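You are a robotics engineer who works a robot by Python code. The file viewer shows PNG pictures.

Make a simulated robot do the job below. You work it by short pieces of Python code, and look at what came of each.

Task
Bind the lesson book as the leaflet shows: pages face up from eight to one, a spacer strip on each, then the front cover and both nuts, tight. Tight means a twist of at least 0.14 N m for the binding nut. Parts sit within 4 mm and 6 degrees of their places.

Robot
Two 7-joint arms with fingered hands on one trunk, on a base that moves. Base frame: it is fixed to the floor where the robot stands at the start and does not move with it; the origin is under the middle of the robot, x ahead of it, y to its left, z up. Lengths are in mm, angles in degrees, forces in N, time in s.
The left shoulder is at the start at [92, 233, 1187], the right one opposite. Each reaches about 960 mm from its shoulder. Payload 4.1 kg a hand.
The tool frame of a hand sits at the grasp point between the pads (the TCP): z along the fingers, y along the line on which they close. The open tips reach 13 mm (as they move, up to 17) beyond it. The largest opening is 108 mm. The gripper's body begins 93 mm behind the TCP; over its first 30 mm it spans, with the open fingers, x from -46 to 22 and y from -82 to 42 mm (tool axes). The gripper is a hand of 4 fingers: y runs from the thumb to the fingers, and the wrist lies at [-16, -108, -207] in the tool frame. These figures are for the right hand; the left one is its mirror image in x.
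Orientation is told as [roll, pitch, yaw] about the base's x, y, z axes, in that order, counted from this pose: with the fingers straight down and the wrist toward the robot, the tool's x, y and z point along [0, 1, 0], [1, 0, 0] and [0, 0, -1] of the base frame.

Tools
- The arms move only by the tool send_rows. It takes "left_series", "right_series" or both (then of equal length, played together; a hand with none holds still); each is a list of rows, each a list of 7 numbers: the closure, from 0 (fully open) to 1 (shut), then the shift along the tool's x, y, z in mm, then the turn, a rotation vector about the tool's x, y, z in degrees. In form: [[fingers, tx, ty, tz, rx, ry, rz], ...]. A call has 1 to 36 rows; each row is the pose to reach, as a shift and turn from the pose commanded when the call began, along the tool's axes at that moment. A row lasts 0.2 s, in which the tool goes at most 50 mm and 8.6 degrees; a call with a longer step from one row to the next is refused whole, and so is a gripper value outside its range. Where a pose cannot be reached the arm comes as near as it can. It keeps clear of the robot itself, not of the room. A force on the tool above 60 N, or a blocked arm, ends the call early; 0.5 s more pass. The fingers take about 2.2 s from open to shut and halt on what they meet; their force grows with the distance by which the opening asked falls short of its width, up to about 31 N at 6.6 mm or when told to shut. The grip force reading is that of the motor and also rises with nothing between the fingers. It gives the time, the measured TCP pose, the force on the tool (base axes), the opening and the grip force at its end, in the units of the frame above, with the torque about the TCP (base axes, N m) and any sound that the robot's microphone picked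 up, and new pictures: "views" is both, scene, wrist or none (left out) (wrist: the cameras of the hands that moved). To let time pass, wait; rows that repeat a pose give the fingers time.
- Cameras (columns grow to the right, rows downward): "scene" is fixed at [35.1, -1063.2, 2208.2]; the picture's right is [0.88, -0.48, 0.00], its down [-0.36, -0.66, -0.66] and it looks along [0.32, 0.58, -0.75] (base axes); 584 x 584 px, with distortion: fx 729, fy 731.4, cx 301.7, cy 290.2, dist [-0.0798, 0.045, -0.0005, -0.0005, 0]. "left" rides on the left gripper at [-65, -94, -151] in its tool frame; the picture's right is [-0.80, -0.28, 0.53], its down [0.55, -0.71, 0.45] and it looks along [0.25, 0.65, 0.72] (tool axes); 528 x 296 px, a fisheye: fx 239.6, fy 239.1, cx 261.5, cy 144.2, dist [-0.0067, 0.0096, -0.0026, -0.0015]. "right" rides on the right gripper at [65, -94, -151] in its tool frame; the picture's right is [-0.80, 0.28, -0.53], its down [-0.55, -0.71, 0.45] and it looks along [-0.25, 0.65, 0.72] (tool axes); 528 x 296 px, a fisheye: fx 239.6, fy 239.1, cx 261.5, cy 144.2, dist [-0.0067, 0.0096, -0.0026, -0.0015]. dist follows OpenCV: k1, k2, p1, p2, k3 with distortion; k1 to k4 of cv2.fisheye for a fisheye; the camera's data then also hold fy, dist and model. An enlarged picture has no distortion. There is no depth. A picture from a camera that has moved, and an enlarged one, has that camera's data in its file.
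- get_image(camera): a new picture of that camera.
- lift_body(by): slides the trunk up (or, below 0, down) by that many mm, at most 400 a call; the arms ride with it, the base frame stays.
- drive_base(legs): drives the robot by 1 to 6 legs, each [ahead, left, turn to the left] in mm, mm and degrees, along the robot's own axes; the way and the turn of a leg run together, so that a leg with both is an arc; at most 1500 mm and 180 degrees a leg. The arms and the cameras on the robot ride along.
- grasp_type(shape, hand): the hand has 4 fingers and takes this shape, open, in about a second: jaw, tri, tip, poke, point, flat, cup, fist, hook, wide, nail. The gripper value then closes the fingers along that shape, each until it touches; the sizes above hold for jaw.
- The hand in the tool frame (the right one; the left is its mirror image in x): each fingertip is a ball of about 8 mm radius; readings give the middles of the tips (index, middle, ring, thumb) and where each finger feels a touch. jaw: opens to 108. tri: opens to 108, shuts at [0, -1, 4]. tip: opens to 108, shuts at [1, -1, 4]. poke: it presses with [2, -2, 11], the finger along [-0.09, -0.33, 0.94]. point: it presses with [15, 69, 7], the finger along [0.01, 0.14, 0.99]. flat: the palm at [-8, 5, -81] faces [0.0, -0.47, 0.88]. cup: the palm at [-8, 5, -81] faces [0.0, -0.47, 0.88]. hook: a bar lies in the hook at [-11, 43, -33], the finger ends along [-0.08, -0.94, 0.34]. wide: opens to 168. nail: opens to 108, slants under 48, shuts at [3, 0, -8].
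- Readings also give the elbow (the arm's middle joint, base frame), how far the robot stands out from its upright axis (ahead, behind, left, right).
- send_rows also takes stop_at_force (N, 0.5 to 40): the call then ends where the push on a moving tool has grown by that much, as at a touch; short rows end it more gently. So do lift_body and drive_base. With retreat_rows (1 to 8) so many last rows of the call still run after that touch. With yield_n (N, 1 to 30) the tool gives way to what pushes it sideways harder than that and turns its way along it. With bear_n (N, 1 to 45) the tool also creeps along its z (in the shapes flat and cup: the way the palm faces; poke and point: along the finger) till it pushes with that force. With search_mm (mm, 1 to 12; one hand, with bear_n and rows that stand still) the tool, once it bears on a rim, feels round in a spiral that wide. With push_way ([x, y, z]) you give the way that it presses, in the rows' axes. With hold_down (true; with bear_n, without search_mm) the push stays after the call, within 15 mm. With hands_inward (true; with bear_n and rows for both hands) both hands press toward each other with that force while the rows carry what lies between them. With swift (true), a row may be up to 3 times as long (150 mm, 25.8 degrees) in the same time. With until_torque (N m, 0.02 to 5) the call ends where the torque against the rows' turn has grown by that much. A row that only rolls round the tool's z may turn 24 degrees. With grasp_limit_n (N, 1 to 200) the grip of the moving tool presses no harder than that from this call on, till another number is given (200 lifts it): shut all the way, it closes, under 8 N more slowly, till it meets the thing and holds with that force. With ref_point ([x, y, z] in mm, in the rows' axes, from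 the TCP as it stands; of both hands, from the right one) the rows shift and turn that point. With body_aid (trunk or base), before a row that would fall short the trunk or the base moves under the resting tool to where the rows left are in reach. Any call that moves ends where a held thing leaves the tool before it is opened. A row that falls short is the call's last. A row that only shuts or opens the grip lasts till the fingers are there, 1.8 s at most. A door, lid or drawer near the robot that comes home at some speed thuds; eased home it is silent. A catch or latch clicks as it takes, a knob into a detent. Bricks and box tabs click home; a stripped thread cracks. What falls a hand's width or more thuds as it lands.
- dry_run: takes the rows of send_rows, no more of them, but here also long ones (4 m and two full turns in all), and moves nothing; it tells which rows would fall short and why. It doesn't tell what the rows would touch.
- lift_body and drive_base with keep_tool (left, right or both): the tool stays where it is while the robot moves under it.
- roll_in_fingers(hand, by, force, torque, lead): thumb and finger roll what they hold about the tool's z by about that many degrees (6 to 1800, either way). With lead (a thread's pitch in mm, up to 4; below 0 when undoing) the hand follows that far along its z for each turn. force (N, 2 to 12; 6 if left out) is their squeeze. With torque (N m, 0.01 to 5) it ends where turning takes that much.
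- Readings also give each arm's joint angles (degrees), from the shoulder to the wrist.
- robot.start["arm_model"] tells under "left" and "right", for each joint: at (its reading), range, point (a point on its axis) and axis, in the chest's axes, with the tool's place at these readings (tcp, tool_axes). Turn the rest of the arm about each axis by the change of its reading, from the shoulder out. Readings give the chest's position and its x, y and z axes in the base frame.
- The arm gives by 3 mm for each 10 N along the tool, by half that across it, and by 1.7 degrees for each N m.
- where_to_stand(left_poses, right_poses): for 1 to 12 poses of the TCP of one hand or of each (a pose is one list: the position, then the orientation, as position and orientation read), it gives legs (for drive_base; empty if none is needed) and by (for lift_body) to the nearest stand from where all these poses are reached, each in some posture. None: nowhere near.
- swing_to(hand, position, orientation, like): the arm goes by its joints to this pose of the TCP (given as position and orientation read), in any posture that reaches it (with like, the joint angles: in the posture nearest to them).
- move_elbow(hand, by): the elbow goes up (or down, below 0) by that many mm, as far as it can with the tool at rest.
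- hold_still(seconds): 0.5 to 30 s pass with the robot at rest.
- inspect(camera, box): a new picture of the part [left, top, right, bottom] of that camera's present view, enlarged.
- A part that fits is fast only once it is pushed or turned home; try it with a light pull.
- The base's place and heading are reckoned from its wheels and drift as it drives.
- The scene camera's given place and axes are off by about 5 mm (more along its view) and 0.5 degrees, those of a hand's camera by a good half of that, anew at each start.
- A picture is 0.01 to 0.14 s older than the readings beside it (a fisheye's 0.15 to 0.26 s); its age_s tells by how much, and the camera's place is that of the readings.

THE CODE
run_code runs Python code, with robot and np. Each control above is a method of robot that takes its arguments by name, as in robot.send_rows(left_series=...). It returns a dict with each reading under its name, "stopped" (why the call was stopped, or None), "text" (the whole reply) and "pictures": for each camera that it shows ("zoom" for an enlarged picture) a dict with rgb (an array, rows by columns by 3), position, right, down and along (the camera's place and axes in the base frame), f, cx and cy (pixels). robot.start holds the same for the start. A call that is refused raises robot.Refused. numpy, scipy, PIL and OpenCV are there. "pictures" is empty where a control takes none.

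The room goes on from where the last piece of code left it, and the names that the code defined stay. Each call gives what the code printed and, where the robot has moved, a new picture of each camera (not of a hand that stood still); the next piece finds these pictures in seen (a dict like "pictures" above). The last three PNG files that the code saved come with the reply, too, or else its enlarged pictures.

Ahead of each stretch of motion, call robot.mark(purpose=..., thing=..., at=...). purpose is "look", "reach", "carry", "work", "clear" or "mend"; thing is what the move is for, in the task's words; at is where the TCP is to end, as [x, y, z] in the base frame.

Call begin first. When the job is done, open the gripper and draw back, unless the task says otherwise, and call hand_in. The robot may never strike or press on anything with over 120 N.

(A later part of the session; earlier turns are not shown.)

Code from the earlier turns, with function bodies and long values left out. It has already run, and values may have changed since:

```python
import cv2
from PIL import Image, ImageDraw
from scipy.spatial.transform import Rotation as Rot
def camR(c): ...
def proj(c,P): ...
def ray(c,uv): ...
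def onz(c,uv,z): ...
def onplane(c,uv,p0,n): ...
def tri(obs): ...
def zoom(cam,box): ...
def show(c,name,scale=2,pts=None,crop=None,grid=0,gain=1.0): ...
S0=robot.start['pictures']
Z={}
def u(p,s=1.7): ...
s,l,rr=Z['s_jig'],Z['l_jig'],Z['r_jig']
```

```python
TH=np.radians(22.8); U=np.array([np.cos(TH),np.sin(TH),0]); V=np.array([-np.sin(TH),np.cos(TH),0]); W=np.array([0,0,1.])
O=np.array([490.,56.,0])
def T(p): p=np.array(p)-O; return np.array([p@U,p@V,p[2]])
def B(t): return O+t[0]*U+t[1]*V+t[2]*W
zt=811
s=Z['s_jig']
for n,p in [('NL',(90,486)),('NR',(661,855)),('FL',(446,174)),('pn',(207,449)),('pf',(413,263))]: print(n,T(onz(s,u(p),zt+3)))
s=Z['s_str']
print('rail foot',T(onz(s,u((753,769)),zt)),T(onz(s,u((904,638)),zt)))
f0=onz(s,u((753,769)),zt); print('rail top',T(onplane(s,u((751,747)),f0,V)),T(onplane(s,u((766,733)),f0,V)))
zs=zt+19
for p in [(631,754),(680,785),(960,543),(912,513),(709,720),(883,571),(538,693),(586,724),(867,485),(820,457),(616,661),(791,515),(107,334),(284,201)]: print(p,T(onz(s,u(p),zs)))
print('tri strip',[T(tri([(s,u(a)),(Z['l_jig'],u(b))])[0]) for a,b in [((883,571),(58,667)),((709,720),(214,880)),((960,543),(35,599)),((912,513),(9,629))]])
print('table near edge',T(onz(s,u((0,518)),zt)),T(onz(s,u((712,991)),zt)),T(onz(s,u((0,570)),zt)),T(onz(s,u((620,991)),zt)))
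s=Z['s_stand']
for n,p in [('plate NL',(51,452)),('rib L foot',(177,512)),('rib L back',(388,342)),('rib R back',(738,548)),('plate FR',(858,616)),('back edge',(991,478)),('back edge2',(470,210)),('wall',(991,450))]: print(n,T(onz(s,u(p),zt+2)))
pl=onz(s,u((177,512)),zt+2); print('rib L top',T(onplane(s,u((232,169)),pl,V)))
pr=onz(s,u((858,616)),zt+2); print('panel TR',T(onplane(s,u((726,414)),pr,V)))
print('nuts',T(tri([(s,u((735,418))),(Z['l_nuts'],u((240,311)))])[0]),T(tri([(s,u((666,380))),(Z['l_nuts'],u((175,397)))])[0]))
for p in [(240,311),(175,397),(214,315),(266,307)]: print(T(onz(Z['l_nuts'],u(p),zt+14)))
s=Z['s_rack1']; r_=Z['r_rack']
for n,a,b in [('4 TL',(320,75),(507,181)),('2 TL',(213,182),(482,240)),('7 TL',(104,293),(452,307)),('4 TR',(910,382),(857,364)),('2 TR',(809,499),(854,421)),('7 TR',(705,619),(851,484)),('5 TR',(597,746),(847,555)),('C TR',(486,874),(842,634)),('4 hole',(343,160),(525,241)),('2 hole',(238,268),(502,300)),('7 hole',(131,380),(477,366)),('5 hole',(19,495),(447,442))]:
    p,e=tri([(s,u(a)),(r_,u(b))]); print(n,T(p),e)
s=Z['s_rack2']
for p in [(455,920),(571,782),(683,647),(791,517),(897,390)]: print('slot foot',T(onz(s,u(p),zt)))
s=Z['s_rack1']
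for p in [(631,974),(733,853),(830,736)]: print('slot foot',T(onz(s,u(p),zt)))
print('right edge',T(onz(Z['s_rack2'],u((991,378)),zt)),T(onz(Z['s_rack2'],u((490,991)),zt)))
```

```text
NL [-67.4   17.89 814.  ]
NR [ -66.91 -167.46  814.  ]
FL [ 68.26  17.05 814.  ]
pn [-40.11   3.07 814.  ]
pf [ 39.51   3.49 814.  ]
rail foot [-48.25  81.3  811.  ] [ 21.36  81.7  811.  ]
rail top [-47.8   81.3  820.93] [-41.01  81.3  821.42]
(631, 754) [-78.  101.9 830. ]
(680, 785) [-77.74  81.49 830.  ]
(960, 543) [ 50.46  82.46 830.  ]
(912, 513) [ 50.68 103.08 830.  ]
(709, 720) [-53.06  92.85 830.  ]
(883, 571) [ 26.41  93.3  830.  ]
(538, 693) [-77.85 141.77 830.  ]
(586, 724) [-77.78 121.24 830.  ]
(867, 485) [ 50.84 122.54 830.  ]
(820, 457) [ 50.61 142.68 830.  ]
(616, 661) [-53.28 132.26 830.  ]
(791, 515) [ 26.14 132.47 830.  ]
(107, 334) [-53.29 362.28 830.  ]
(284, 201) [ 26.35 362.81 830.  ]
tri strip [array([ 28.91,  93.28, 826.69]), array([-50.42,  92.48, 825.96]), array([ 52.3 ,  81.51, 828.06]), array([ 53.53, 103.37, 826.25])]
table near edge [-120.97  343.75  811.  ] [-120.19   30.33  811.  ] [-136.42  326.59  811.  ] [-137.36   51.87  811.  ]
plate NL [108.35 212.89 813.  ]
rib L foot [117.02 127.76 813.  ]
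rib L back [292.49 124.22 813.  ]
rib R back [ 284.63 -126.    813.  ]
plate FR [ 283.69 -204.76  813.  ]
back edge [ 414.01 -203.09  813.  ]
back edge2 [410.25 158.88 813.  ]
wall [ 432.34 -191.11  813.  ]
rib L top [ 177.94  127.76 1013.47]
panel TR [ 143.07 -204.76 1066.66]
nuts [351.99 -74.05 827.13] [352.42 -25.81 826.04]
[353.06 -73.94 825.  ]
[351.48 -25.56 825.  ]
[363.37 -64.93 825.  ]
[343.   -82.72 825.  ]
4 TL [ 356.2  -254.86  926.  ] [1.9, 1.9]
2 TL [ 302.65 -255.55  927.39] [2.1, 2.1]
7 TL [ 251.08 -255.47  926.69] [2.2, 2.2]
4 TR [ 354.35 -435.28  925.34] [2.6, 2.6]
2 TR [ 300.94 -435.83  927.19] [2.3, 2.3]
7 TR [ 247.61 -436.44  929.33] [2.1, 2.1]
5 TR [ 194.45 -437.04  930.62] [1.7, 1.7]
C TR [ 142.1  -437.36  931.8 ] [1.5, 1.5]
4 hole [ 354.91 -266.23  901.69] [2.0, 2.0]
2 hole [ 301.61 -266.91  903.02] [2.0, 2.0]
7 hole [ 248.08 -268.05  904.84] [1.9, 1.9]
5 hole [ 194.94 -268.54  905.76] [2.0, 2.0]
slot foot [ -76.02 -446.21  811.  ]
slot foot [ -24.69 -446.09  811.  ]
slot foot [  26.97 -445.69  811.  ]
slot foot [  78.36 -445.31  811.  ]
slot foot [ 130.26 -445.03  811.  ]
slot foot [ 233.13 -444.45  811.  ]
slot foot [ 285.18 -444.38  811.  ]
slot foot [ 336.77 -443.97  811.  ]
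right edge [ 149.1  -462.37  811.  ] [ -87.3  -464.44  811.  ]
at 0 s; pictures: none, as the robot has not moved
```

```python
import time
AM=robot.start['arm_model']
def fk_chest(h,q):
    m=AM[h]; R=np.eye(3); t=np.zeros(3); pts=[]; axs=[]
    for i in range(7):
        a=np.array(m['axis'][i],float); a/=np.linalg.norm(a); p=np.array(m['point'][i],float)
        pts.append(R@p+t); axs.append(R@a)
        Ri=Rot.from_rotvec(a*np.radians(q[i]-m['at'][i])).as_matrix()
        t=R@(p-Ri@p)+t; R=R@Ri
    return R@np.array(m['tcp'])+t, R@np.array(m['tool_axes']).T, np.array(pts), np.array(axs)
def fk(h,q,ch):
    p,R,pts,axs=fk_chest(h,q); cp,cR=ch
    return cR@p+cp,cR@R,pts@cR.T+cp,axs@cR.T
def chest_of(r): return np.array(r['chest position'],float),np.array(r['chest axes'],float).T
R0=np.array([[0,1,0],[1,0,0],[0,0,-1.]]).T
def ori2R(o): return Rot.from_euler('xyz',o,degrees=True).as_matrix()@R0
def R2ori(R): return Rot.from_matrix(R@R0.T).as_euler('xyz',degrees=True)
def Ryz(y,z):
    z=np.array(z,float); z/=np.linalg.norm(z); y=np.array(y,float); y-=z*(y@z); y/=np.linalg.norm(y); return np.array([np.cross(y,z),y,z]).T
def ik(h,p,R,q0,ch,iters=60,center=0.02):
    q=np.array(q0,float); rg=np.array(AM[h]['range']); mid=rg.mean(1); half=(rg[:,1]-rg[:,0])/2
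    for it in range(iters):
        pp,RR,pts,axs=fk(h,q,ch)
        e=np.r_[(p-pp)/300,Rot.from_matrix(R@RR.T).as_rotvec()]
        J=np.vstack([np.cross(axs,pp-pts).T/300,axs.T])
        Jp=J.T@np.linalg.inv(J@J.T+1e-4*np.eye(6))
        g=-((q-mid)/half)**5
        dq=Jp@e+(np.eye(7)-np.linalg.pinv(J)@J)@g*center*5*(it<iters-4)
        dq=np.degrees(dq); m=np.abs(dq).max()
        if m>10: dq*=10/m
        q=np.clip(q+dq,rg[:,0],rg[:,1])
    pp,RR,pts,axs=fk(h,q,ch)
    return q,np.linalg.norm(p-pp),np.degrees(np.linalg.norm(Rot.from_matrix(R@RR.T).as_rotvec())),pts
def interp(p0,Ra,p1,Rb,n):
    rv=Rot.from_matrix(Rb@Ra.T).as_rotvec()
    return [(p0+(p1-p0)*k/n,Rot.from_rotvec(rv*k/n).as_matrix()@Ra) for k in range(1,n+1)]
def simpath(h,q,ch,poses,verbose=True):
    out=[];worst=0
    for name,p,R in poses:
        p0,Ra,_,_=fk(h,q,ch); n=int(max(np.linalg.norm(p-p0)/50,np.degrees(np.linalg.norm(Rot.from_matrix(R@Ra.T).as_rotvec()))/10,1))+1
        w=0
        for pp,RR in interp(p0,Ra,p,R,n):
            q,ep,er,pts=ik(h,pp,RR,q,ch,iters=10); w=max(w,ep+er*3)
        worst=max(worst,w)
        if verbose: print('%-8s'%name,np.round(q).astype(int),'err %.1f'%w,'elb',np.round(T(pts[3])).astype(int),'wr',np.round(T(pts[5])).astype(int))
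    return q,worst
ch0=chest_of(robot.start)
for h in ['left','right']:
    p,R,pts,axs=fk(h,robot.start[h+'_joint angles'],ch0); print(p,R2ori(R),T(pts[1]),T(pts[3]),T(pts[5]))
def chest_at(u_,v_,hd,z=1169):
    a=TH+np.radians(hd); Rz=Rot.from_euler('z',a).as_matrix(); return B([u_,v_,z])+Rz@np.array([7,0,0]),Rz
print('robot',T([0,0,0]))
d=np.radians
def Rrack(beta): return Ryz(U,-W*np.cos(d(beta))+V*np.sin(d(beta)))   # beta: lean of hand toward right side
def Rflat(az): return Ryz(-W,U*np.cos(d(az))+V*np.sin(d(az)))
Rstrip=Ryz(-V,-W)
for st in [(-500,-130,0,1169),(-520,-130,0,1169),(-500,-130,0,1260)]:
    ch=chest_at(*st); print(st)
    simpath('left',robot.start['left_joint angles'],ch,[('look',B([340,30,1100]),Rstrip),('back',B([0,30,1130]),Rstrip),('hand',B([-60,-100,1020]),Rflat(-45)),('place',B([-50,-110,870]),Rflat(0)),('out',B([-100,-110,900]),Rflat(0)),('strip1',B([-15,92,825]),Rstrip),('strip8',B([-15,362,825]),Rstrip),('sput',B([0,3,830]),Rstrip),('hand',B([-60,-100,1020]),Rflat(-45))])
    simpath('right',robot.start['right_joint angles'],ch,[('p8',B([90,-410,920]),Rrack(45)),('up',B([90,-410,1080]),Rrack(45)),('hand',B([-30,-220,1020]),Rflat(90)),('p4up',B([350,-410,1080]),Rrack(45)),('p4',B([350,-410,920]),Rrack(45)),('p6',B([-68,-410,920]),Rrack(45))])
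```

```text
[ 624.35   49.83 1110.74] [-0.08 -0.22  0.  ] [-297.97  318.53 1188.  ] [  85.06  322.74 1216.74] [  27.26   -0.33 1317.27]
[ 541.4  -377.95 1107.08] [ 0.04 -0.09 -0.  ] [-487.35 -112.98 1174.25] [-518.68 -495.42 1192.62] [-227.17 -392.92 1313.89]
robot [-473.41  138.26    0.  ]
(-500, -130, 0, 1169)
look     [ 96  23 -38  15  93 -96 -70] err 50.2 elb [ -29  104 1263] wr [ 312  132 1304]
back     [ 170  -23   -8    2  128 -115 -172] err 1288.5 elb [-405 -227 1415] wr [-290 -518 1554]
hand     [ 170   -8   -6    2  164 -115 -172] err 1157.4 elb [-396 -164 1490] wr [-306 -429 1683]
place    [ 170   -8   -2    2  164 -115 -172] err 1411.0 elb [-396 -162 1492] wr [-310 -428 1684]
out      [ 170   -9   -3    2  164 -115 -172] err 1355.7 elb [-397 -168 1487] wr [-311 -437 1674]
strip1   [ 170    0    4    2  164 -115 -172] err 1606.5 elb [-393 -117 1527] wr [-309 -355 1755]
strip8   [ 170   -1   -1    2  164 -115 -172] err 1746.9 elb [-393 -121 1524] wr [-304 -358 1751]
sput     [ 170   -1    3    2  164 -115 -172] err 1572.6 elb [-393 -124 1522] wr [-310 -367 1744]
hand     [ 170  -12   -4    2  164 -115 -172] err 1162.8 elb [-398 -179 1475] wr [-312 -456 1651]
p8       [  16   63  -15   98  -86   45 -156] err 0.0 elb [-319 -701 1010] wr [ -18 -568 1055]
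up       [  28   73  -10  102  -81   56 -143] err 0.0 elb [-287 -719 1093] wr [ -18 -568 1215]
hand     [ 36  66 -37 117 -68  57 -50] err 0.0 elb [-239 -690 1063] wr [ -46 -427 1128]
p4up     [  68   46  -32   35  -78   63 -172] err 18.3 elb [ -80 -559 1135] wr [ 242 -568 1215]
p4       [  58   37  -23   27  -81   57 -172] err 76.3 elb [ -86 -529 1053] wr [ 243 -570 1055]
p6       [ -16   72    2  122  -85   36 -154] err 0.0 elb [-465 -731 1051] wr [-176 -568 1055]
(-520, -130, 0, 1169)
look     [ 92  26 -38  25  93 -94 -63] err 72.2 elb [ -46  130 1243] wr [ 293  129 1302]
back     [ 68  65 -32 120 117 -81 -17] err 0.0 elb [-168  390 1193] wr [  16  138 1337]
hand     [  59   61  -84  144   10  -70 -104] err 203.8 elb [-172  384 1108] wr [-145   46 1093]
place    [  40   21  -91  130  -15 -114  -84] err 0.0 elb [-185  191  893] wr [-257 -126  978]
out      [  23   12  -83  133  -34 -115 -108] err 19.9 elb [-288  150  820] wr [-307 -126 1008]
strip1   [  20   14    6  120   63 -115  -50] err 223.7 elb [-276  193  833] wr [   1  203 1035]
strip8   [ 15  64  -5  93 102 -93 -75] err 0.0 elb [-342  449 1018] wr [   1  470 1032]
sput     [ 36  48 -40 120  80 -73 -28] err 0.0 elb [-216  358  979] wr [  16  111 1037]
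hand     [  63   62  -89  144    8  -68 -100] err 170.2 elb [-165  383 1130] wr [-146   47 1096]
p8       [  19   62  -17   95  -86   46 -158] err 0.0 elb [-322 -694 1007] wr [ -18 -568 1055]
up       [  31   71  -13   98  -82   57 -145] err 0.0 elb [-290 -712 1090] wr [ -18 -568 1215]
hand     [ 37  65 -38 113 -67  58 -51] err 0.0 elb [-248 -683 1062] wr [ -46 -427 1128]
p4up     [  73   42  -34   23  -76   64 -172] err 43.4 elb [ -81 -528 1153] wr [ 242 -568 1215]
p4       [  68   32  -27    2  -73   59 -172] err 132.2 elb [ -69 -475 1101] wr [ 245 -573 1055]
p6       [ -11   74   -3  119  -84   35 -154] err 0.0 elb [-463 -735 1059] wr [-176 -568 1055]
(-500, -130, 0, 1260)
look     [ 89  22 -38  17  92 -91 -73] err 40.9 elb [ -22  110 1303] wr [ 321  133 1307]
back     [ 170  -23    1    2  139 -115 -172] err 1380.3 elb [-405 -224 1510] wr [-306 -526 1635]
hand     [ 170   -9   -3    2  164 -115 -172] err 1238.9 elb [-397 -165 1580] wr [-310 -432 1770]
place    [ 170   -9   -2    2  164 -115 -172] err 1483.5 elb [-397 -165 1580] wr [-311 -434 1769]
out      [ 170   -9   -2    2  164 -115 -172] err 1433.2 elb [-397 -167 1578] wr [-311 -437 1766]
strip1   [ 170    2    3    2  164 -115 -172] err 1681.8 elb [-392 -103 1627] wr [-307 -331 1864]
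strip8   [ 170    0    1    2  164 -115 -172] err 1810.2 elb [-393 -116 1619] wr [-306 -351 1848]
sput     [ 170   -2    4    2  164 -115 -172] err 1645.7 elb [-393 -125 1613] wr [-310 -368 1834]
hand     [ 170  -11   -2    2  164 -115 -172] err 1236.7 elb [-398 -176 1569] wr [-314 -453 1747]
p8       [  12   58  -21   91  -84   38 -168] err 0.0 elb [-330 -683 1062] wr [ -18 -568 1055]
up       [  20   69  -14  101  -83   48 -150] err 0.0 elb [-307 -715 1145] wr [ -18 -568 1215]
hand     [ 27  61 -40 112 -74  55 -58] err 0.0 elb [-262 -678 1100] wr [ -46 -427 1128]
p4up     [  61   42  -29   33  -79   59 -172] err 43.7 elb [ -87 -550 1175] wr [ 242 -568 1215]
p4       [  71   25  -18    2  -71   61 -172] err 318.0 elb [ -37 -435 1199] wr [ 285 -504 1157]
p6       [ -16   61   -6  114  -88   35 -166] err 0.0 elb [-480 -701 1076] wr [-176 -568 1055]
at 0 s; pictures: none, as the robot has not moved
```

```python
def rows_from(p0,Ra,poses):
    out=[]
    for g,p,R in poses:
        out.append([float(g)]+[float(x) for x in Ra.T@(p-p0)]+[float(x) for x in np.degrees(Rot.from_matrix(Ra.T@R).as_rotvec())])
    return out
def pose_of(r,h): return np.array(r[h+'_position'],float),ori2R(r[h+'_orientation'])
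def emul(st,p,R):
    # pose (base frame) as seen from stand st, expressed for the robot where it is now
    cp,cR=chest_at(*st); c0,R0_=np.array([4.5,0.4,1169]),Rot.from_euler('z',0.2,degrees=True).as_matrix()
    return R0_@cR.T@(p-cp)+c0, R0_@cR.T@R
def dry(h,st,poses,r=None):
    r=r or robot.start
    p0,Ra=pose_of(r,h); ps=[(0.5,)+(emul(st,p,R) if st else (p,R)) for n,p,R in poses]
    return robot.dry_run(**{h+'_series':rows_from(p0,Ra,ps)})
st=(-520,-60,0,1260)
r=dry('left',st,[('back',B([0,30,1130]),Rstrip),('hand',B([-50,-110,1020]),Rflat(0)),('place',B([-50,-110,870]),Rflat(0)),('out',B([-100,-110,900]),Rflat(0)),('strip1',B([-15,92,825]),Rstrip),('strip8',B([-15,362,825]),Rstrip),('sput',B([0,3,830]),Rstrip)])
print(r)
r=dry('right',st,[('p8',B([90,-410,920]),Rrack(45)),('up',B([90,-410,1080]),Rrack(45)),('hand',B([-30,-220,1020]),Rflat(90)),('p4up',B([350,-410,1080]),Rrack(45)),('p4',B([350,-410,920]),Rrack(45)),('p6',B([-68,-410,920]),Rrack(45))])
print(r)
```

```text
{'stopped': None, 'text': 'every row is in reach\nleft fingertips at the last pose, as now bent (base frame): [[509.0, 6.0, 735.0], [528.0, 6.0, 735.0], [546.0, 5.0, 739.0], [525.0, 128.0, 737.0]]', 'every row is in reach': '', 'left fingertips at the last pose, as now bent (base frame)': [[509.0, 6.0, 735.0], [528.0, 6.0, 735.0], [546.0, 5.0, 739.0], [525.0, 128.0, 737.0]], 'pictures': {}}
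{'stopped': None, 'text': 'right hand would fall short: row 1, 2, 4, 5, 6 (row 1: joint 7 at its end (1 is at the shoulder); short by 32.0 mm and 5.0 degrees; another posture of the arm reaches the last pose; with body_aid the robot looks for a place from which the rows are in reach)\nright fingertips at the last pose, as now bent (base frame): [[510.0, -339.0, 834.0], [511.0, -352.0, 821.0], [511.0, -368.0, 811.0], [388.0, -352.0, 824.0]]', 'right hand would fall short': 'row 1, 2, 4, 5, 6 (row 1: joint 7 at its end (1 is at the shoulder); short by 32.0 mm and 5.0 degrees; another posture of the arm reaches the last pose; with body_aid the robot looks for a place from which the rows are in reach)', 'right fingertips at the last pose, as now bent (base frame)': [[510.0, -339.0, 834.0], [511.0, -352.0, 821.0], [511.0, -368.0, 811.0], [388.0, -352.0, 824.0]], 'pictures': {}}
at 0 s; pictures: scene
```

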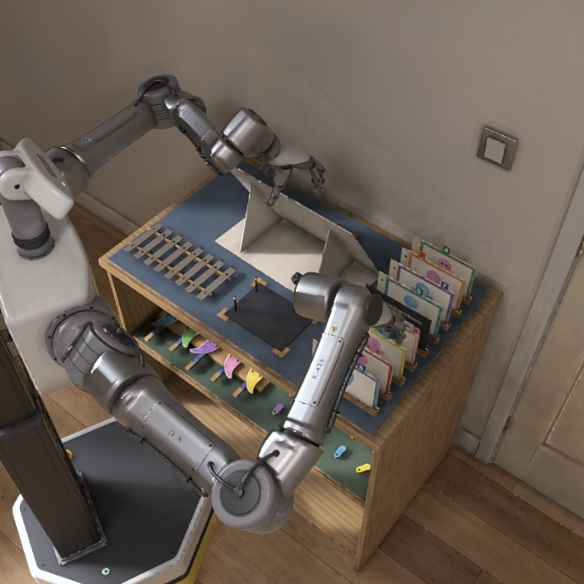

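```python
def rodr(a,th):
    K=np.array([[0,-a[2],a[1]],[a[2],0,-a[0]],[-a[1],a[0],0]]); return np.eye(3)+np.sin(th)[:,None,None]*K+(1-np.cos(th))[:,None,None]*(K@K)
def fkb(h,Q):
    m=AM[h]; N=len(Q); R=np.tile(np.eye(3),(N,1,1)); t=np.zeros((N,3)); pts=np.zeros((N,7,3)); axs=np.zeros((N,7,3))
    for i in range(7):
        a=np.array(m['axis'][i],float); a/=np.linalg.norm(a); p=np.array(m['point'][i],float)
        pts[:,i]=R@p+t; axs[:,i]=R@a
        Ri=rodr(a,np.radians(Q[:,i]-m['at'][i])); t=np.einsum('nij,nj->ni',R,p-Ri@p)+t; R=R@Ri
    return R@np.array(m['tcp'])+t,R@np.array(m['tool_axes']).T,pts,axs
def ikb(h,P,RR,Q,iters=40):
    Q=Q.copy(); rg=np.array(AM[h]['range']); idx=[0,1,3,4,5,6]
    for it in range(iters):
        p,R,pts,axs=fkb(h,Q)
        e=np.c_[(P-p)/300,Rot.from_matrix(RR@R.transpose(0,2,1)).as_rotvec()]
        J=np.concatenate([np.cross(axs,p[:,None]-pts)/300,axs],2)[:,idx].transpose(0,2,1)
        dq=np.degrees(np.linalg.solve(J.transpose(0,2,1)@J+1e-3*np.eye(6),(J.transpose(0,2,1)@e[...,None]))[...,0])
        dq*=np.minimum(1,20/np.maximum(np.abs(dq).max(1),1e-9))[:,None]
        Q[:,idx]+=dq; Q[:,3]=np.clip(Q[:,3],12,160)
    Q=(Q+180)%360-180
    p,R,pts,axs=fkb(h,Q); err=np.linalg.norm(P-p,axis=1)+300*np.linalg.norm(Rot.from_matrix(RR@R.transpose(0,2,1)).as_rotvec(),axis=1)
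    marg=np.minimum(Q-rg[:,0],rg[:,1]-Q); marg[:,3]=np.minimum((rg[3,1]-Q[:,3])*1.5,Q[:,3]-20)
    return Q,err,marg.min(1),pts
Q3=np.arange(-90,31,15.)
def evalstands(h,stands,poses,br):
    P=[];RR=[];Q=[]
    for st in stands:
        cp,cR=chest_at(*st)
        for n,p,R in poses:
            for q3 in Q3:
                P.append(cR.T@(p-cp)); RR.append(cR.T@R); Q.append([50,50,q3,90,60*br,-70*br,0 if br>0 else -100])
    Q,err,mg,pts=ikb(h,np.array(P),np.array(RR),np.array(Q,float))
    mg=np.where((err<2)&(Q[:,5]*br<0),mg,-99)
    sgn=1 if h=='left' else -1
    mg=np.where(pts[:,3,1]*sgn>230,mg,np.minimum(mg,-50))
    sh=(len(stands),len(poses),len(Q3)); mg=mg.reshape(sh); Q=Q.reshape(sh+(7,))
    k=mg.argmax(2); return mg.max(2),np.take_along_axis(Q,k[...,None,None],2)[:,:,0]
Lp=[('hand',B([-50,-110,1020]),Rflat(0)),('place',B([-50,-110,870]),Rflat(0)),('out',B([-95,-110,880]),Rflat(0)),('strip1',B([-15,92,825]),Rstrip),('strip8',B([-15,362,825]),Rstrip),('sput',B([0,3,830]),Rstrip)]
Rp=[('p6',B([-68,-410,920]),Rrack(30)),('p6up',B([-15,-410,1080]),Rrack(30)),('p4',B([350,-410,920]),Rrack(30)),('p4up',B([350,-410,1080]),Rrack(30)),('hand',B([20,-170,1020]),Rflat(120))]
stands=[(u_,v_,hd,z) for u_ in(-470,-520) for v_ in (-200,-120,-40,40) for hd in(-15,0,15,30) for z in(1100,1200,1300)]
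t0=time.time()
mL,qL=evalstands('left',stands,Lp,1); mR,qR=evalstands('right',stands,Rp,1); mR2,qR2=evalstands('right',stands,Rp,-1)
print(time.time()-t0)
sc=np.minimum(mL.min(1),np.maximum(mR.min(1),mR2.min(1)))
for i in np.argsort(-sc)[:14]: print(stands[i],np.round(mL[i]),np.round(mR[i]),np.round(mR2[i]))
i=np.argmax(sc); print(np.round(qL[i]));print(np.round(qR[i]));print(np.round(qR2[i]))
```

```text
5.192768573760986
(-520, -200, 15, 1300) [16. 40. 40. 60. 29. 63.] [18.  6. 50. 62. 49.] [23. 20. 13.  8. 59.]
(-470, -200, 0, 1300) [10. 40. 37. 45. 41. 41.] [13. -8. 49. 61. 50.] [21. 16.  6. 11. 57.]
(-470, -200, 15, 1300) [17. 40. 41. 60. 40. 57.] [13.  6. 64. 72. 37.] [-1.  9.  7. 17. 65.]
(-520, -120, 0, 1300) [ 6. 31. 30. 52. 49. 53.] [30.  9.  9. 36. 40.] [ 40.  37. -99.   6.  52.]
(-520, -200, 0, 1300) [14. 42. 39. 58. 39. 54.] [20.  3. 25. 44. 46.] [32. 28. -1. -1. 56.]
(-520, -120, 15, 1300) [ 7. 31. 28. 65. 43. 57.] [25.  3. 41. 55. 40.] [ 26. -99.  24.   3.  57.]
(-470, -200, 30, 1300) [16. 36. 38. 56. 21. 49.] [ 2.  3. 70. 64. 26.] [  6. -12.   9.  17.  56.]
(-470, -120, 0, 1300) [ 9. 32. 33. 40. 47. 41.] [25.  1. 42. 56. 42.] [32. 28. 17. -0. 57.]
(-520, -200, 15, 1200) [ 0. 26. 25. 55. 34. 58.] [ 5. -8. 59. 63. 40.] [11. 17.  3. 12. 57.]
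(-520, -200, 0, 1200) [-6. 23. 17. 44. 38. 40.] [ 1. -3. 40. 45. 38.] [19. 28.  3.  3. 55.]
(-520, -200, 15, 1100) [-7.  6.  3. 49. 31. 51.] [ 3. -7. 63. 59. 38.] [ 1. 22. 10. 13. 57.]
(-470, -200, 15, 1200) [-11.  26.  20.  46.  37.  43.] [-3.  1. 72. 65. 30.] [ 2.  5. 13. 20. 56.]
(-520, -120, 0, 1200) [-14.  15.  15.  37.  42.  39.] [12.  5. 32. 37. 36.] [31. 36.  8.  0. 49.]
(-470, -200, -15, 1200) [-15.  10.   8.  22.  34.  15.] [-1. -1. 34. 40. 43.] [20. 29. -0.  1. 53.]
[[  24.   14.  -75.  128.  -23.  -99. -117.]
 [  12.   17.  -75.  108.  -34.  -73. -109.]
 [   5.   17.  -75.  113.  -39.  -74. -113.]
 [  54.   48.  -75.   93.  104.  -51.  -65.]
 [  47.   46.  -45.   50.  104.  -86. -104.]
 [  55.   40.  -75.   95.   95.  -50.  -52.]]
[[ -2.  92. -60. 132. -33. -31. 147.]
 [  2. 117. -45. 140. -17. -19. 155.]
 [ 63.  62. -90.  70.  96. -13.  44.]
 [ 66.  73. -75.  82.  89. -31.  51.]
 [ 40.  58. -45. 109. 115. -65. 116.]]
[[ -27.   67.    0.  128. -132.   36. -122.]
 [ -46.  103.   30.  130. -114.   26. -101.]
 [  57.   60.  -90.   51.  -22.   19.  159.]
 [  47.   60.  -30.   56.  -93.   52. -164.]
 [  52.   62.  -75.   91.  -43.   56.  -96.]]
at 0 s; pictures: none, as the robot has not moved
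```

```python
def pageaxes(tilt,psi=0,roll=0):
    # a: spine->free edge, b: bottom->top, n: face normal ; tilt 90 = upright, 0 = flat
    b=U*np.cos(d(tilt))+W*np.sin(d(tilt)); n=-U*np.sin(d(tilt))+W*np.cos(d(tilt)); a=-V
    M=np.array([a,b,n]).T
    return Rot.from_euler('z',psi,degrees=True).as_matrix()@Rot.from_rotvec(-U*d(roll)).as_matrix()@M
def RL(M): return Ryz(-M[:,2],M[:,1])
def RRt(M): return Ryz(-M[:,2],-M[:,1])
Mh=pageaxes(40,-20); Mp=pageaxes(0,0,12); print(T(O+Mp[:,0]))
hc=B([-30,-170,1010])
Lp=[('hand',hc-50*Mh[:,1],RL(Mh)),('pre',hc-100*Mh[:,1],RL(Mh)),('above',B([-50,-120,920]),RL(Mp)),('place',B([-50,-120,870]),RL(Mp)),('out',B([-95,-120,880]),RL(Mp)),('strip1',B([-15,92,825]),Rstrip),('strip8',B([-15,362,825]),Rstrip),('sput',B([0,3,830]),Rstrip)]
Rp=[('p6',B([-68,-350,915]),Rrack(0)),('p6up',B([-15,-350,1080]),Rrack(0)),('p4',B([350,-350,915]),Rrack(0)),('p4up',B([350,-350,1080]),Rrack(0)),('hand',hc+50*Mh[:,1],RRt(Mh))]
stands=[(u_,v_,hd,z) for u_ in(-470,-510,-550) for v_ in (-250,-180,-110,-40) for hd in(-15,0,15) for z in(1170,1240,1310,1380)]
mL,qL=evalstands('left',stands,Lp,1); mR,qR=evalstands('right',stands,Rp,1); mR2,qR2=evalstands('right',stands,Rp,-1)
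sc=np.minimum(mL.min(1),np.maximum(mR.min(1),mR2.min(1)))
for i in np.argsort(-sc)[:16]: print(stands[i],np.round(mL[i]),np.round(mR[i]),np.round(mR2[i]))
i=np.argmax(sc); print(np.round(qL[i]));print(np.round(qR[i]));print(np.round(qR2[i]))
```

```text
[-0.   -0.98  0.21]
(-470, -40, 0, 1310) [34. 35. 19. 26. 25. 40. 57. 45.] [ 4. -9. 49. 61. 34.] [14. 13. 13. 15. 40.]
(-510, -250, 0, 1240) [37. 41. 11. 22. 15. 52. 33. 45.] [ 2. -5. 40. 47. 43.] [14. 24. 18. 22. 36.]
(-550, -110, 15, 1310) [35. 37. 33. 32. 33. 60. 41. 52.] [ 6. -7. 43. 56. 43.] [13. 17. 11. 15. 41.]
(-510, -180, 0, 1310) [53. 54. 35. 41. 40. 55. 43. 52.] [13. -5. 35. 50. 44.] [10. 17. 11. 22. 39.]
(-470, -250, 0, 1310) [51. 56. 23. 36. 31. 53. 38. 46.] [ 14. -10.  46.  57.  47.] [10. 13. 27. 36. 41.]
(-510, -250, 0, 1310) [55. 59. 27. 39. 33. 58. 30. 56.] [16. -1. 30. 46. 45.] [13. 22. 10. 22. 39.]
(-550, -180, 15, 1310) [45. 47. 38. 43. 40. 59. 19. 58.] [ 8. -7. 43. 56. 45.] [ 9. 13. 19. 24. 41.]
(-510, -110, 0, 1240) [43. 44. 20. 28. 29. 39. 45. 41.] [-1. -9. 45. 51. 41.] [ 8. 19. 13. 13. 35.]
(-510, -110, 0, 1310) [43. 44. 32. 38. 37. 51. 50. 52.] [10. -5. 36. 50. 44.] [12. 18.  8. 15. 39.]
(-510, -180, 0, 1240) [43. 46. 21. 31. 25. 44. 41. 41.] [ 2. -9. 44. 51. 43.] [ 7. 19. 19. 20. 36.]
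(-550, -110, 15, 1240) [36. 39. 23. 30. 26. 63. 40. 57.] [ -6. -11.  50.  56.  41.] [ 7. 19. 15. 13. 36.]
(-470, -110, 0, 1310) [42. 44. 33. 37. 36. 40. 48. 43.] [  3. -12.  51.  57.  38.] [ 7.  7. 26. 25. 41.]
(-510, -110, 15, 1310) [36. 38. 31. 33. 33. 64. 45. 56.] [ -1. -17.  56.  61.  31.] [ 6.  7. 27. 25. 43.]
(-470, -180, 0, 1310) [53. 55. 32. 42. 38. 45. 43. 43.] [  7. -14.  50.  57.  45.] [ 6.  7. 29. 33. 41.]
(-470, -40, 0, 1240) [34. 36.  7. 15. 15. 29. 52. 34.] [ -9. -14.  56.  57.  33.] [ 6. 15. 16. 13. 36.]
(-550, -40, 0, 1240) [36. 37. 12. 28. 15. 48. 50. 55.] [ 9.  5. 21. 30. 37.] [ 24.  34. -15.   0.  32.]
[[ 18.  11. -90.  92. -79. -73. -79.]
 [ 12.  12. -90.  89. -86. -72. -75.]
 [ 22.   8. -90. 109. -33. -96. -82.]
 [  1.   3. -75.  99. -48. -75. -94.]
 [ 11.   7. -90. 104. -43. -90. -83.]
 [ 19.  43. -45. 118.  65. -66. -36.]
 [ 20.  73. -45. 102. 107. -55. -77.]
 [ 32.  38. -60. 114.  60. -58. -23.]]
[[  32.   84.  -90.  142.   -7.  -61.  102.]
 [  14.   26.    0.  150.   26. -123.   29.]
 [  67.   48.  -90.   69.   54.  -36.   60.]
 [  73.   56.  -75.   81.   62.  -54.   50.]
 [  85.   60.  -90.  121.  102.  -71.   93.]]
[[ -12.   48.    0.  135. -148.   76. -151.]
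 [  21.   82.  -15.  135. -121.   77. -125.]
 [  70.   46.  -90.   46.  -91.   31. -159.]
 [  83.   56.  -90.   57.  -89.   44. -157.]
 [  81.   59.  -90.   98.  -75.   75. -109.]]
at 0 s; pictures: none, as the robot has not moved
```

```python
Z['s_sw']=zoom('scene',[440,100,560,220])
Z['r_all']=zoom('right',[0,0,240,260])
Z['l_all']=zoom('left',[280,0,528,220])
Z['s_floor']=zoom('scene',[384,384,584,584])
show(Z['s_sw'],'a.png',1.0,grid=50); show(Z['r_all'],'b.png',4,crop=[180,30,330,180],grid=20); show(Z['s_floor'],'c.png',1.0,grid=50)
```

```text
at 0 s; pictures: a.png, b.png, c.png
```

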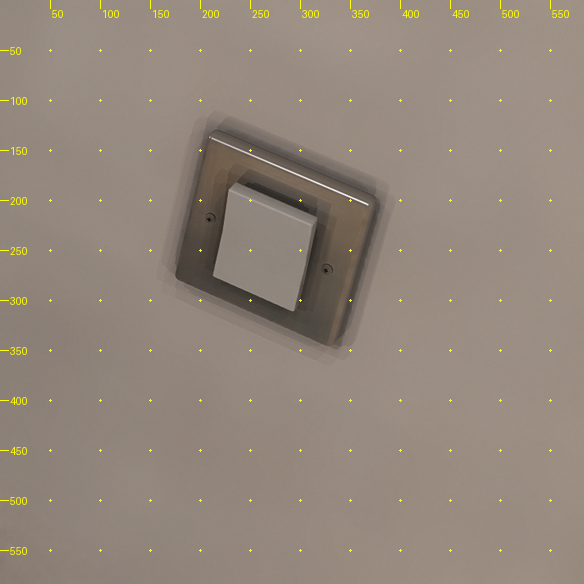

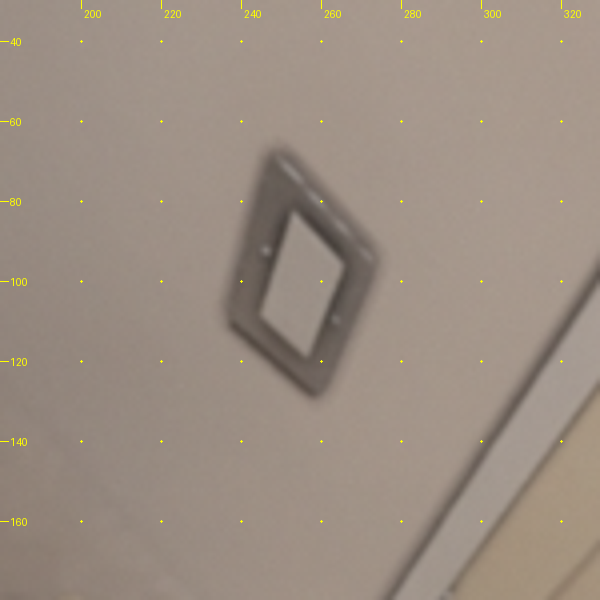

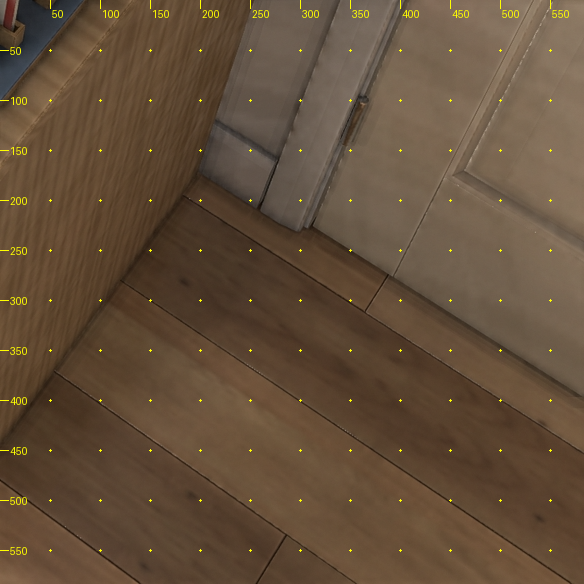

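```python
for a,b in [((209,218),(246,92.3)),((327,269),(263.6,109.6))]:
    p,e=tri([(Z['s_sw'],a),(Z['r_all'],b)]); print(T(p),e)
print(T(onz(Z['s_floor'],(200,174),0)),T(onz(Z['s_floor'],(258,208),0)))
CAM={'left':(np.array([-65,-94,-151.]),None),'right':(np.array([65,-94,-151.]),None)}
for h in ['left','right']:
    p,R=pose_of(robot.start,h); c=S0[h]; CAM[h]=(R.T@(c['position']-p),camR(c)@R); print(h,CAM[h])
def vcam(h,p,R):
    c=dict(S0[h]); c['position']=p+R@CAM[h][0]; M=CAM[h][1]@R.T; c['right'],c['down'],c['along']=M; return c
panel=[B(x) for x in [(143,210,1067),(143,-210,1067),(290,-210,813),(290,210,813),(352,-26,826),(352,-74,826)]]
def Rdown(az): return Ryz(U*np.cos(d(az))+V*np.sin(d(az)),-W)
for p,az in [([340,60,1090],-90),([330,100,1090],-90),([320,90,1090],-75),([320,100,1100],-100)]:
    c=vcam('left',B(p),Rdown(az)); print(p,az,T(c['position']),np.round(proj(c,panel)).tolist())
    p0,Ra=pose_of(robot.start,'left')
    print(robot.dry_run(left_series=rows_from(p0,Ra,[(0,B(p)-[0,0,140],Rdown(az))]))['text'][:200])
```

```text
[ 460.53 -340.23 1191.03] [0.3, 0.3]
[ 460.54 -403.06 1190.98] [0.3, 0.3]
[ 452.89 -482.14    0.  ] [ 456.36 -559.42    0.  ]
left (array([ -66.04,  -93.08, -150.84]), array([[-0.8 , -0.28,  0.53],
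       [ 0.55, -0.7 ,  0.45],
       [ 0.25,  0.65,  0.72]]))
right (array([  65.93,  -92.06, -151.11]), array([[-0.8 ,  0.28, -0.53],
       [-0.55, -0.71,  0.45],
       [-0.25,  0.65,  0.72]]))
[340, 60, 1090] -90 [ 273.96  153.08 1240.84] [[568.0, 210.0], [319.0, -8.0], [310.0, 120.0], [408.0, 296.0], [319.0, 199.0], [309.0, 179.0]]
every row is in reach
left fingertips at the last pose, as now bent (base frame): [[796.0, 185.0, 946.0], [813.0, 192.0, 946.0], [830.0, 198.0, 950.0], [763.0, 303.0, 948.0]]
[330, 100, 1090] -90 [ 263.96  193.08 1240.84] [[538.0, 177.0], [304.0, -10.0], [300.0, 112.0], [393.0, 279.0], [307.0, 185.0], [298.0, 166.0]]
every row is in reach
left fingertips at the last pose, as now bent (base frame): [[771.0, 218.0, 946.0], [789.0, 225.0, 946.0], [806.0, 231.0, 950.0], [739.0, 336.0, 948.0]]
[320, 90, 1090] -75 [ 232.12  162.82 1240.84] [[530.0, 278.0], [351.0, -20.0], [327.0, 104.0], [374.0, 298.0], [317.0, 181.0], [312.0, 160.0]]
every row is in reach
left fingertips at the last pose, as now bent (base frame): [[781.0, 211.0, 946.0], [796.0, 222.0, 946.0], [811.0, 232.0, 950.0], [719.0, 317.0, 948.0]]
[320, 100, 1100] -100 [ 271.13  203.13 1250.84] [[514.0, 146.0], [272.0, 10.0], [280.0, 129.0], [396.0, 273.0], [297.0, 197.0], [285.0, 181.0]]
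every row is in reach
left fingertips at the last pose, as now bent (base frame): [[751.0, 212.0, 956.0], [770.0, 216.0, 956.0], [788.0, 219.0, 960.0], [740.0, 335.0, 958.0]]
at 0 s; pictures: scene
```

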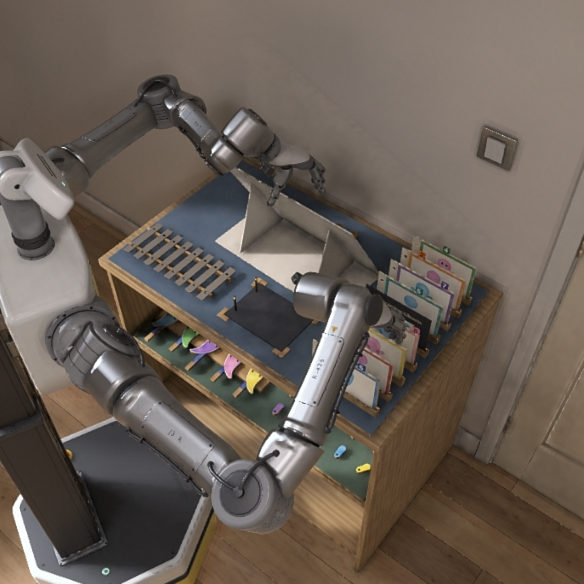

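```python
Rp=[('p6',B([-68,-350,915]),Rrack(0)),('p6up',B([-68,-350,980]),Rrack(0)),('p3up',B([36,-350,1080]),Rrack(0)),('p4',B([350,-350,915]),Rrack(0)),('p4up',B([350,-350,1080]),Rrack(0)),('hand',hc+50*Mh[:,1],RRt(Mh))]
stands=[(u_,v_,hd,z) for u_ in(-510,-550,-590) for v_ in (-220,-150,-80,-10) for hd in(-10,0,10,20) for z in(1240,1290,1340)]
mL,qL=evalstands('left',stands,Lp,1); mR,qR=evalstands('right',stands,Rp,1); mR2,qR2=evalstands('right',stands,Rp,-1)
sc=np.minimum(mL.min(1),np.maximum(mR.min(1),mR2.min(1)))
for i in np.argsort(-sc)[:16]: print(stands[i],np.round(mL[i]),np.round(mR[i]),np.round(mR2[i]))
i=np.argmax(sc); print(np.round(qL[i]));print(np.round(qR[i]));print(np.round(qR2[i]))
from scipy.interpolate import PchipInterpolator
from scipy.spatial.transform import Slerp
last=dict(robot.start)
def upd(r):
    global last
    if 'left_position' in r: last={k:v for k,v in r.items() if k!='pictures'}
    return r
def cur(h): return pose_of(last,h)
def dense(h,wps,g0,blend=30):
    # wps: list of (g,p,R); polyline with rounded corners, finely sampled
    p0,Ra=cur(h); P=[p0]+[np.array(w[1],float) for w in wps]; Rs=[Ra]+[w[2] for w in wps]; G=[g0]+[w[0] for w in wps]
    L=[max(np.linalg.norm(P[i+1]-P[i]),np.degrees(np.linalg.norm(Rot.from_matrix(Rs[i+1]@Rs[i].T).as_rotvec()))*50/8.6,1e-3) for i in range(len(wps))]
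    S=np.r_[0,np.cumsum(L)]; sl=Slerp(S,Rot.from_matrix(np.array(Rs))); P=np.array(P)
    def at(s_):
        w=min(blend,s_,S[-1]-s_); ss=np.clip(s_+np.linspace(-w,w,11),0,S[-1])
        return float(np.interp(s_,S,G)),np.array([np.interp(ss,S,P[:,k]).mean() for k in range(3)]),sl(ss).mean().as_matrix()
    return at,S[-1]
def profile(L,vmax,vend,acc=18):
    n=1
    while True:
        v=np.minimum(np.minimum(vmax,acc*np.arange(1,n+1)),vend+acc*0.6*np.arange(n)[::-1])
        if v.sum()>=L-1e-6: return np.cumsum(v)/v.sum()
        n+=1
GC={'left':0.,'right':0.}
def build(left=None,right=None,vmax=46,vend=10,blend=30,hold=0):
    D={h:dense(h,w,GC[h],blend) for h,w in (('left',left),('right',right)) if w}
    fr=profile(max(v[1] for v in D.values()),vmax,vend); out={}
    for h,(at,L) in D.items():
        p0,Ra=cur(h); ps=[at(min(f*L,L)) for f in fr]; ps+= [ps[-1]]*hold; out[h+'_series']=rows_from(p0,Ra,ps)
    return out
def state(r=None,hs=('left','right')):
    r=r or last
    for h in hs:
        p,R=pose_of(r,h)
        print(h,'T',np.round(T(p),1),'ori',r[h+'_orientation'],'F',r[h+'_contact_force'],'tq',r[h+'_ft_torque'],'open',r[h+'_opening'],'grip',r[h+'_gripper_force'],'q',np.round(r[h+'_joint angles']).astype(int))
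def go(left=None,right=None,vmax=46,vend=10,blend=30,hold=0,check=True,**kw):
    rows=build(left,right,vmax,vend,blend,hold)
    if check:
        t=robot.dry_run(**rows)['text']
        if 'fall short' in t: print('DRY:',t); raise RuntimeError('dry run short')
    r=upd(robot.send_rows(**rows,**kw))
    for k,v in rows.items(): GC[k[:-7]]=v[-1][0]
    print('t',r['time_s'],'rows',len(list(rows.values())[0]),'stopped',r['stopped'],[ln for ln in r['text'].split('\n') if 'sound' in ln or 'short' in ln or 'touch' in ln or 'heard' in ln])
    state(r,[k[:-7] for k in rows])
    return r
def mark(purpose,thing,at): robot.mark(purpose=purpose,thing=thing,at=[float(round(x,1)) for x in at])
```

```text
(-590, -150, 20, 1240) [38. 40. 32. 35. 33. 55. 11. 48.] [ -1. -10.   7.  42.  49.  40.] [11. 12. 36. 10. 10. 35.]
(-510, -220, 0, 1290) [52. 56. 26. 37. 31. 56. 38. 51.] [11. -1.  8. 36. 49. 44.] [15.  9. 33. 14. 24. 38.]
(-510, -220, 0, 1340) [58. 57. 37. 48. 44. 64. 34. 60.] [20.  8. 12. 27. 47. 45.] [ 8. 14. 34.  5. 22. 41.]
(-550, -220, 10, 1290) [53. 55. 37. 46. 39. 55. 18. 63.] [10. -0.  8. 37. 49. 44.] [14.  8. 33. 14. 23. 39.]
(-510, -80, 10, 1340) [34. 36. 32. 31. 32. 66. 52. 57.] [ 9. -4.  3. 46. 60. 37.] [10.  7. 25. 14. 19. 44.]
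(-550, -150, 10, 1290) [45. 47. 35. 37. 37. 63. 41. 63.] [ 7. -4.  6. 39. 51. 43.] [13.  7. 31. 13. 16. 39.]
(-510, -220, 0, 1240) [40. 43. 14. 26. 19. 48. 37. 43.] [  2. -10.   6.  42.  49.  43.] [10.  7. 34. 18. 23. 36.]
(-510, -80, 0, 1240) [38. 41. 20. 28. 29. 38. 48. 42.] [ -3. -11.   5.  44.  51.  41.] [10.  7. 34.  9.  9. 35.]
(-510, -10, 0, 1340) [29. 30. 24. 28. 27. 55. 57. 59.] [19.  6. 15. 26. 45. 43.] [18. 22. 39.  3.  0. 40.]
(-510, -150, 0, 1290) [49. 50. 32. 37. 37. 49. 46. 49.] [ 7. -4.  6. 39. 51. 44.] [12.  6. 31. 14. 19. 38.]
(-550, -220, 10, 1240) [50. 52. 27. 37. 29. 54. 29. 61.] [  2. -10.   6.  43.  49.  42.] [ 9.  5. 34. 19. 21. 36.]
(-510, -150, 0, 1340) [48. 49. 37. 44. 44. 58. 47. 58.] [16.  4. 10. 31. 49. 45.] [ 6. 10. 31.  5. 20. 41.]
(-550, -80, 10, 1240) [35. 37. 19. 26. 22. 61. 46. 59.] [ -2. -11.   7.  43.  49.  39.] [13. 10. 36.  5.  6. 35.]
(-510, -80, 0, 1290) [41. 42. 28. 33. 32. 46. 51. 49.] [ 6. -5.  7. 39. 50. 43.] [15.  9. 33.  5. 10. 38.]
(-590, -80, 10, 1290) [34. 36. 30. 32. 32. 62. 43. 53.] [15.  5. 20.  8. 31. 41.] [ 21.  21.  46. -99.  -2.  36.]
(-550, -150, 10, 1240) [46. 48. 27. 35. 34. 61. 40. 65.] [ -2. -11.   5.  44.  51.  41.] [ 8.  5. 33. 16. 15. 35.]
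[[  39.   15.  -90.   96.  -63.  -57.  -75.]
 [  33.   17.  -90.   96.  -70.  -55.  -73.]
 [  50.   13.  -90.  112.   -7.  -83.  -81.]
 [  43.   12.  -90.  105.  -13.  -77.  -83.]
 [  37.   12.  -90.  112.  -17.  -82.  -86.]
 [  66.   33.  -75.   80.  109.  -58.  -64.]
 [  63.   30.  -45.   31.   98.  -91. -104.]
 [  68.   25.  -75.   78.  103.  -56.  -55.]]
[[  -3.   18.    0.  145.    3. -107.   27.]
 [  16.    2.   15.  147.   -9. -125.    2.]
 [  21.   81.  -15.  139.   53.  -90.   75.]
 [  69.   59.  -90.   62.   67.  -39.   57.]
 [  84.   67.  -90.   69.   77.  -51.   49.]
 [  90.   71.  -90.  110.  113.  -75.   91.]]
[[  -4.   65.    0.  137. -142.   87. -122.]
 [ -49.  132.   30.  136. -132.   51.  -70.]
 [  39.   94.  -30.  120. -112.   74. -117.]
 [  66.   56.  -75.   36.  -94.   41. -162.]
 [  79.   64.  -75.   42.  -94.   55. -162.]
 [  84.   69.  -90.   88.  -66.   80. -110.]]
at 0 s; pictures: none, as the robot has not moved
```

```python
PU={'6':-68,'1':-16,'3':36,'8':88,'C':140,'5':192,'7':244,'2':296,'4':348}
def rcycle(k,beta):
    Rr=Rrack(beta); Mr=pageaxes(90); Rh=Mh@Mr.T@Rr
    up=1080 if k!='6' else 980
    return [('pre',B([PU[k],-350,1000]),Rr),('g',B([PU[k],-350,915]),Rr),('up',B([PU[k],-350,up]),Rr),('h',hc+50*Mh[:,1],Rh),('back',hc+100*Mh[:,1],Rh)]
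def short(r):
    t=r['text'].split('\n')[0]; return 'ok' if 'every row' in t else t[:170]
for st in [(-520,-170,3,1290),(-510,-220,0,1290),(-540,-180,8,1270)]:
    print(st)
    print(' L',short(dry('left',st,[('x',B([0,100,1100]),Rdown(-40))]+[Lp[i] for i in (1,0,2,3,4,5,7,1,0)])))
    print(' L8',short(dry('left',st,[('x',B([0,100,1100]),Rdown(-40))]+[Lp[i] for i in (1,3,4,6,7)])))
    for ks,beta in [('87',0),('76',0),('54',0),('32',0),('21',0),('76',20),('54',-15)]:
        print(' R',ks,beta,short(dry('right',st,rcycle(ks[0],beta)+rcycle(ks[1],beta))))
```

```text
(-520, -170, 3, 1290)
 L left hand would fall short: row 2, 3, 4 (row 2: the arm would meet the robot's body; short by 7.0 mm and 4.0 degrees; another posture of the arm reaches the last pose; wi
 L8 left hand would fall short: row 2 (row 2: the arm would meet the robot's body; short by 7.0 mm and 4.0 degrees; another posture of the arm reaches the last pose; with bod
 R 87 0 ok
 R 76 0 ok
 R 54 0 ok
 R 32 0 ok
 R 21 0 ok
 R 76 20 ok
 R 54 -15 ok
(-510, -220, 0, 1290)
 L left hand would fall short: row 3 (row 3: the arm would meet the robot's body; short by 17.0 mm and 0.0 degrees; another posture of the arm reaches the last pose; with bo
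 L8 ok
 R 87 0 right hand would fall short: row 4, 5, 9, 10 (row 4: the arm would meet the other arm; short by 11.0 mm and 3.0 degrees; another posture of the arm reaches the last pose;
 R 76 0 right hand would fall short: row 4, 5, 9, 10 (row 4: the arm would meet the other arm; short by 24.0 mm and 5.0 degrees; another posture of the arm reaches the last pose;
 R 54 0 right hand would fall short: row 4, 5, 6, 9 (row 4: the arm would meet the other arm; short by 22.0 mm and 5.0 degrees; another posture of the arm reaches the last pose; 
 R 32 0 right hand would fall short: row 4, 5, 6, 9 (row 4: the arm would meet the other arm; short by 8.0 mm and 2.0 degrees; another posture of the arm reaches the last pose; w
 R 21 0 right hand would fall short: row 4, 9, 10 (row 4: the arm would meet the other arm; short by 35.0 mm and 6.0 degrees; another posture of the arm reaches the last pose; wi
 R 76 20 ok
 R 54 -15 right hand would fall short: row 4, 5, 6, 9, 10 (row 4: the arm would meet the other arm; short by 142.0 mm and 31.0 degrees; the last pose is in reach with the trunk mov
(-540, -180, 8, 1270)
 L left hand would fall short: row 2, 3 (row 2: the arm would meet the robot's body; short by 9.0 mm and 5.0 degrees; another posture of the arm reaches the last pose; with 
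 L8 left hand would fall short: row 2 (row 2: the arm would meet the robot's body; short by 9.0 mm and 5.0 degrees; another posture of the arm reaches the last pose; with bod
 R 87 0 ok
 R 76 0 ok
 R 54 0 ok
 R 32 0 ok
 R 21 0 ok
 R 76 20 ok
 R 54 -15 ok
at 0 s; pictures: scene
```

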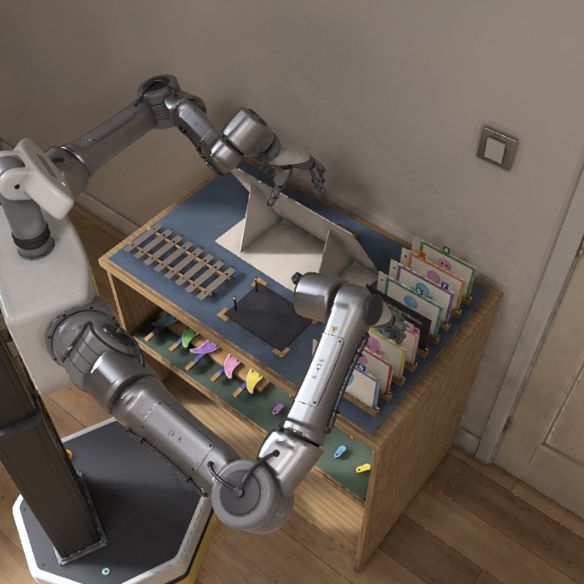

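```python
lookp,lookR=B([335,100,1110]),Rdown(-95)
def dry2(st,Lposes,Rposes):
    out={}
    for h,ps in (('left',Lposes),('right',Rposes)):
        p0,Ra=pose_of(robot.start,h); out[h+'_series']=rows_from(p0,Ra,[(0.6,)+(emul(st,p,R) if n!='look' else (p-[0,0,st[3]-1169],R)) for n,p,R in ps])
    return robot.dry_run(**out)
def hv(hc,tilt,psi):
    M=pageaxes(tilt,psi); c=B(hc); return c,M
for st in [(-520,-170,3,1290),(-550,-150,8,1290),(-530,-120,3,1290),(-530,-150,3,1330)]:
  for hcT,tilt,psi in [([-20,-170,1020],35,-30),([-10,-190,1030],45,-35),([-10,-150,1000],30,-15)]:
    c,M=hv(hcT,tilt,psi); b=M[:,1]
    Lq=[('look',lookp,lookR),('x',B([-50,50,1080]),RL(M)),('pre',c-90*b,RL(M)),('h',c-50*b,RL(M)),('h',c-50*b,RL(M)),('above',B([-50,-120,920]),RL(Mp)),('place',B([-50,-120,870]),RL(Mp)),('out',B([-95,-120,880]),RL(Mp)),('s',B([-15,200,930]),Rstrip),('s',B([-15,200,825]),Rstrip),('sput',B([0,3,830]),Rstrip),('sput',B([0,3,930]),Rstrip),('pre',c-90*b,RL(M))]
    Rr=Rrack(0); P=lambda k,z:('',B([PU[k],-350,z]),Rr)
    Rq=[P('8',915),P('8',1080),('h',c+50*b,RRt(M)),('h',c+50*b,RRt(M)),('h',c+90*b,RRt(M)),P('4',1080),P('4',1000),P('4',1000),P('4',915),P('4',1080),P('6',1080),P('6',915),('h',c+50*b,RRt(M))]
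    t=dry2(st,Lq,Rq)['text']; print(st,hcT,tilt,psi,[x[:130] for x in t.split('\n') if 'fingertips' not in x])
```

```text
(-520, -170, 3, 1290) [-20, -170, 1020] 35 -30 ['left hand would fall short: row 6, 7, 8, 9 (row 6: joint 3, 5 at its end (1 is at the shoulder); short by 42.0 mm and 174.0 degree']
(-520, -170, 3, 1290) [-10, -190, 1030] 45 -35 ["left hand would fall short: row 6, 7, 8, 9 (row 6: the arm would meet the robot's body; short by 43.0 mm and 158.0 degrees; anothe"]
(-520, -170, 3, 1290) [-10, -150, 1000] 30 -15 ['left hand would fall short: row 2, 3, 4, 5, 6 (row 2: joint 4, 7 at its end (1 is at the shoulder); short by 8.0 mm and 5.0 degree']
(-550, -150, 8, 1290) [-20, -170, 1020] 35 -30 ["left hand would fall short: row 6, 7, 8, 9 (row 6: the arm would meet the robot's body; short by 43.0 mm and 184.0 degrees; anothe"]
(-550, -150, 8, 1290) [-10, -190, 1030] 45 -35 ["left hand would fall short: row 6, 7, 8, 9 (row 6: the arm would meet the robot's body; short by 45.0 mm and 168.0 degrees; anothe"]
(-550, -150, 8, 1290) [-10, -150, 1000] 30 -15 ['left hand would fall short: row 6, 7, 8, 9 (row 6: joint 3, 5 at its end (1 is at the shoulder); short by 38.0 mm and 231.0 degree']
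(-530, -120, 3, 1290) [-20, -170, 1020] 35 -30 ["left hand would fall short: row 6, 7, 8, 9 (row 6: the arm would meet the robot's body; short by 42.0 mm and 184.0 degrees; anothe"]
(-530, -120, 3, 1290) [-10, -190, 1030] 45 -35 ["left hand would fall short: row 6, 7, 8, 9 (row 6: the arm would meet the robot's body; short by 44.0 mm and 164.0 degrees; anothe"]
(-530, -120, 3, 1290) [-10, -150, 1000] 30 -15 ["left hand would fall short: row 3, 4, 5, 6 (row 3: the arm would meet the robot's body; short by 175.0 mm and 0.0 degrees; another"]
(-530, -150, 3, 1330) [-20, -170, 1020] 35 -30 ['left hand would fall short: row 6, 7, 8, 9 (row 6: joint 3, 5 at its end (1 is at the shoulder); short by 42.0 mm and 177.0 degree']
(-530, -150, 3, 1330) [-10, -190, 1030] 45 -35 ["left hand would fall short: row 6, 7, 8, 9 (row 6: the arm would meet the robot's body; short by 43.0 mm and 159.0 degrees; anothe"]
(-530, -150, 3, 1330) [-10, -150, 1000] 30 -15 ['left hand would fall short: row 6, 7, 8, 9 (row 6: joint 3, 5 at its end (1 is at the shoulder); short by 36.0 mm and 216.0 degree']
at 0 s; pictures: scene
```

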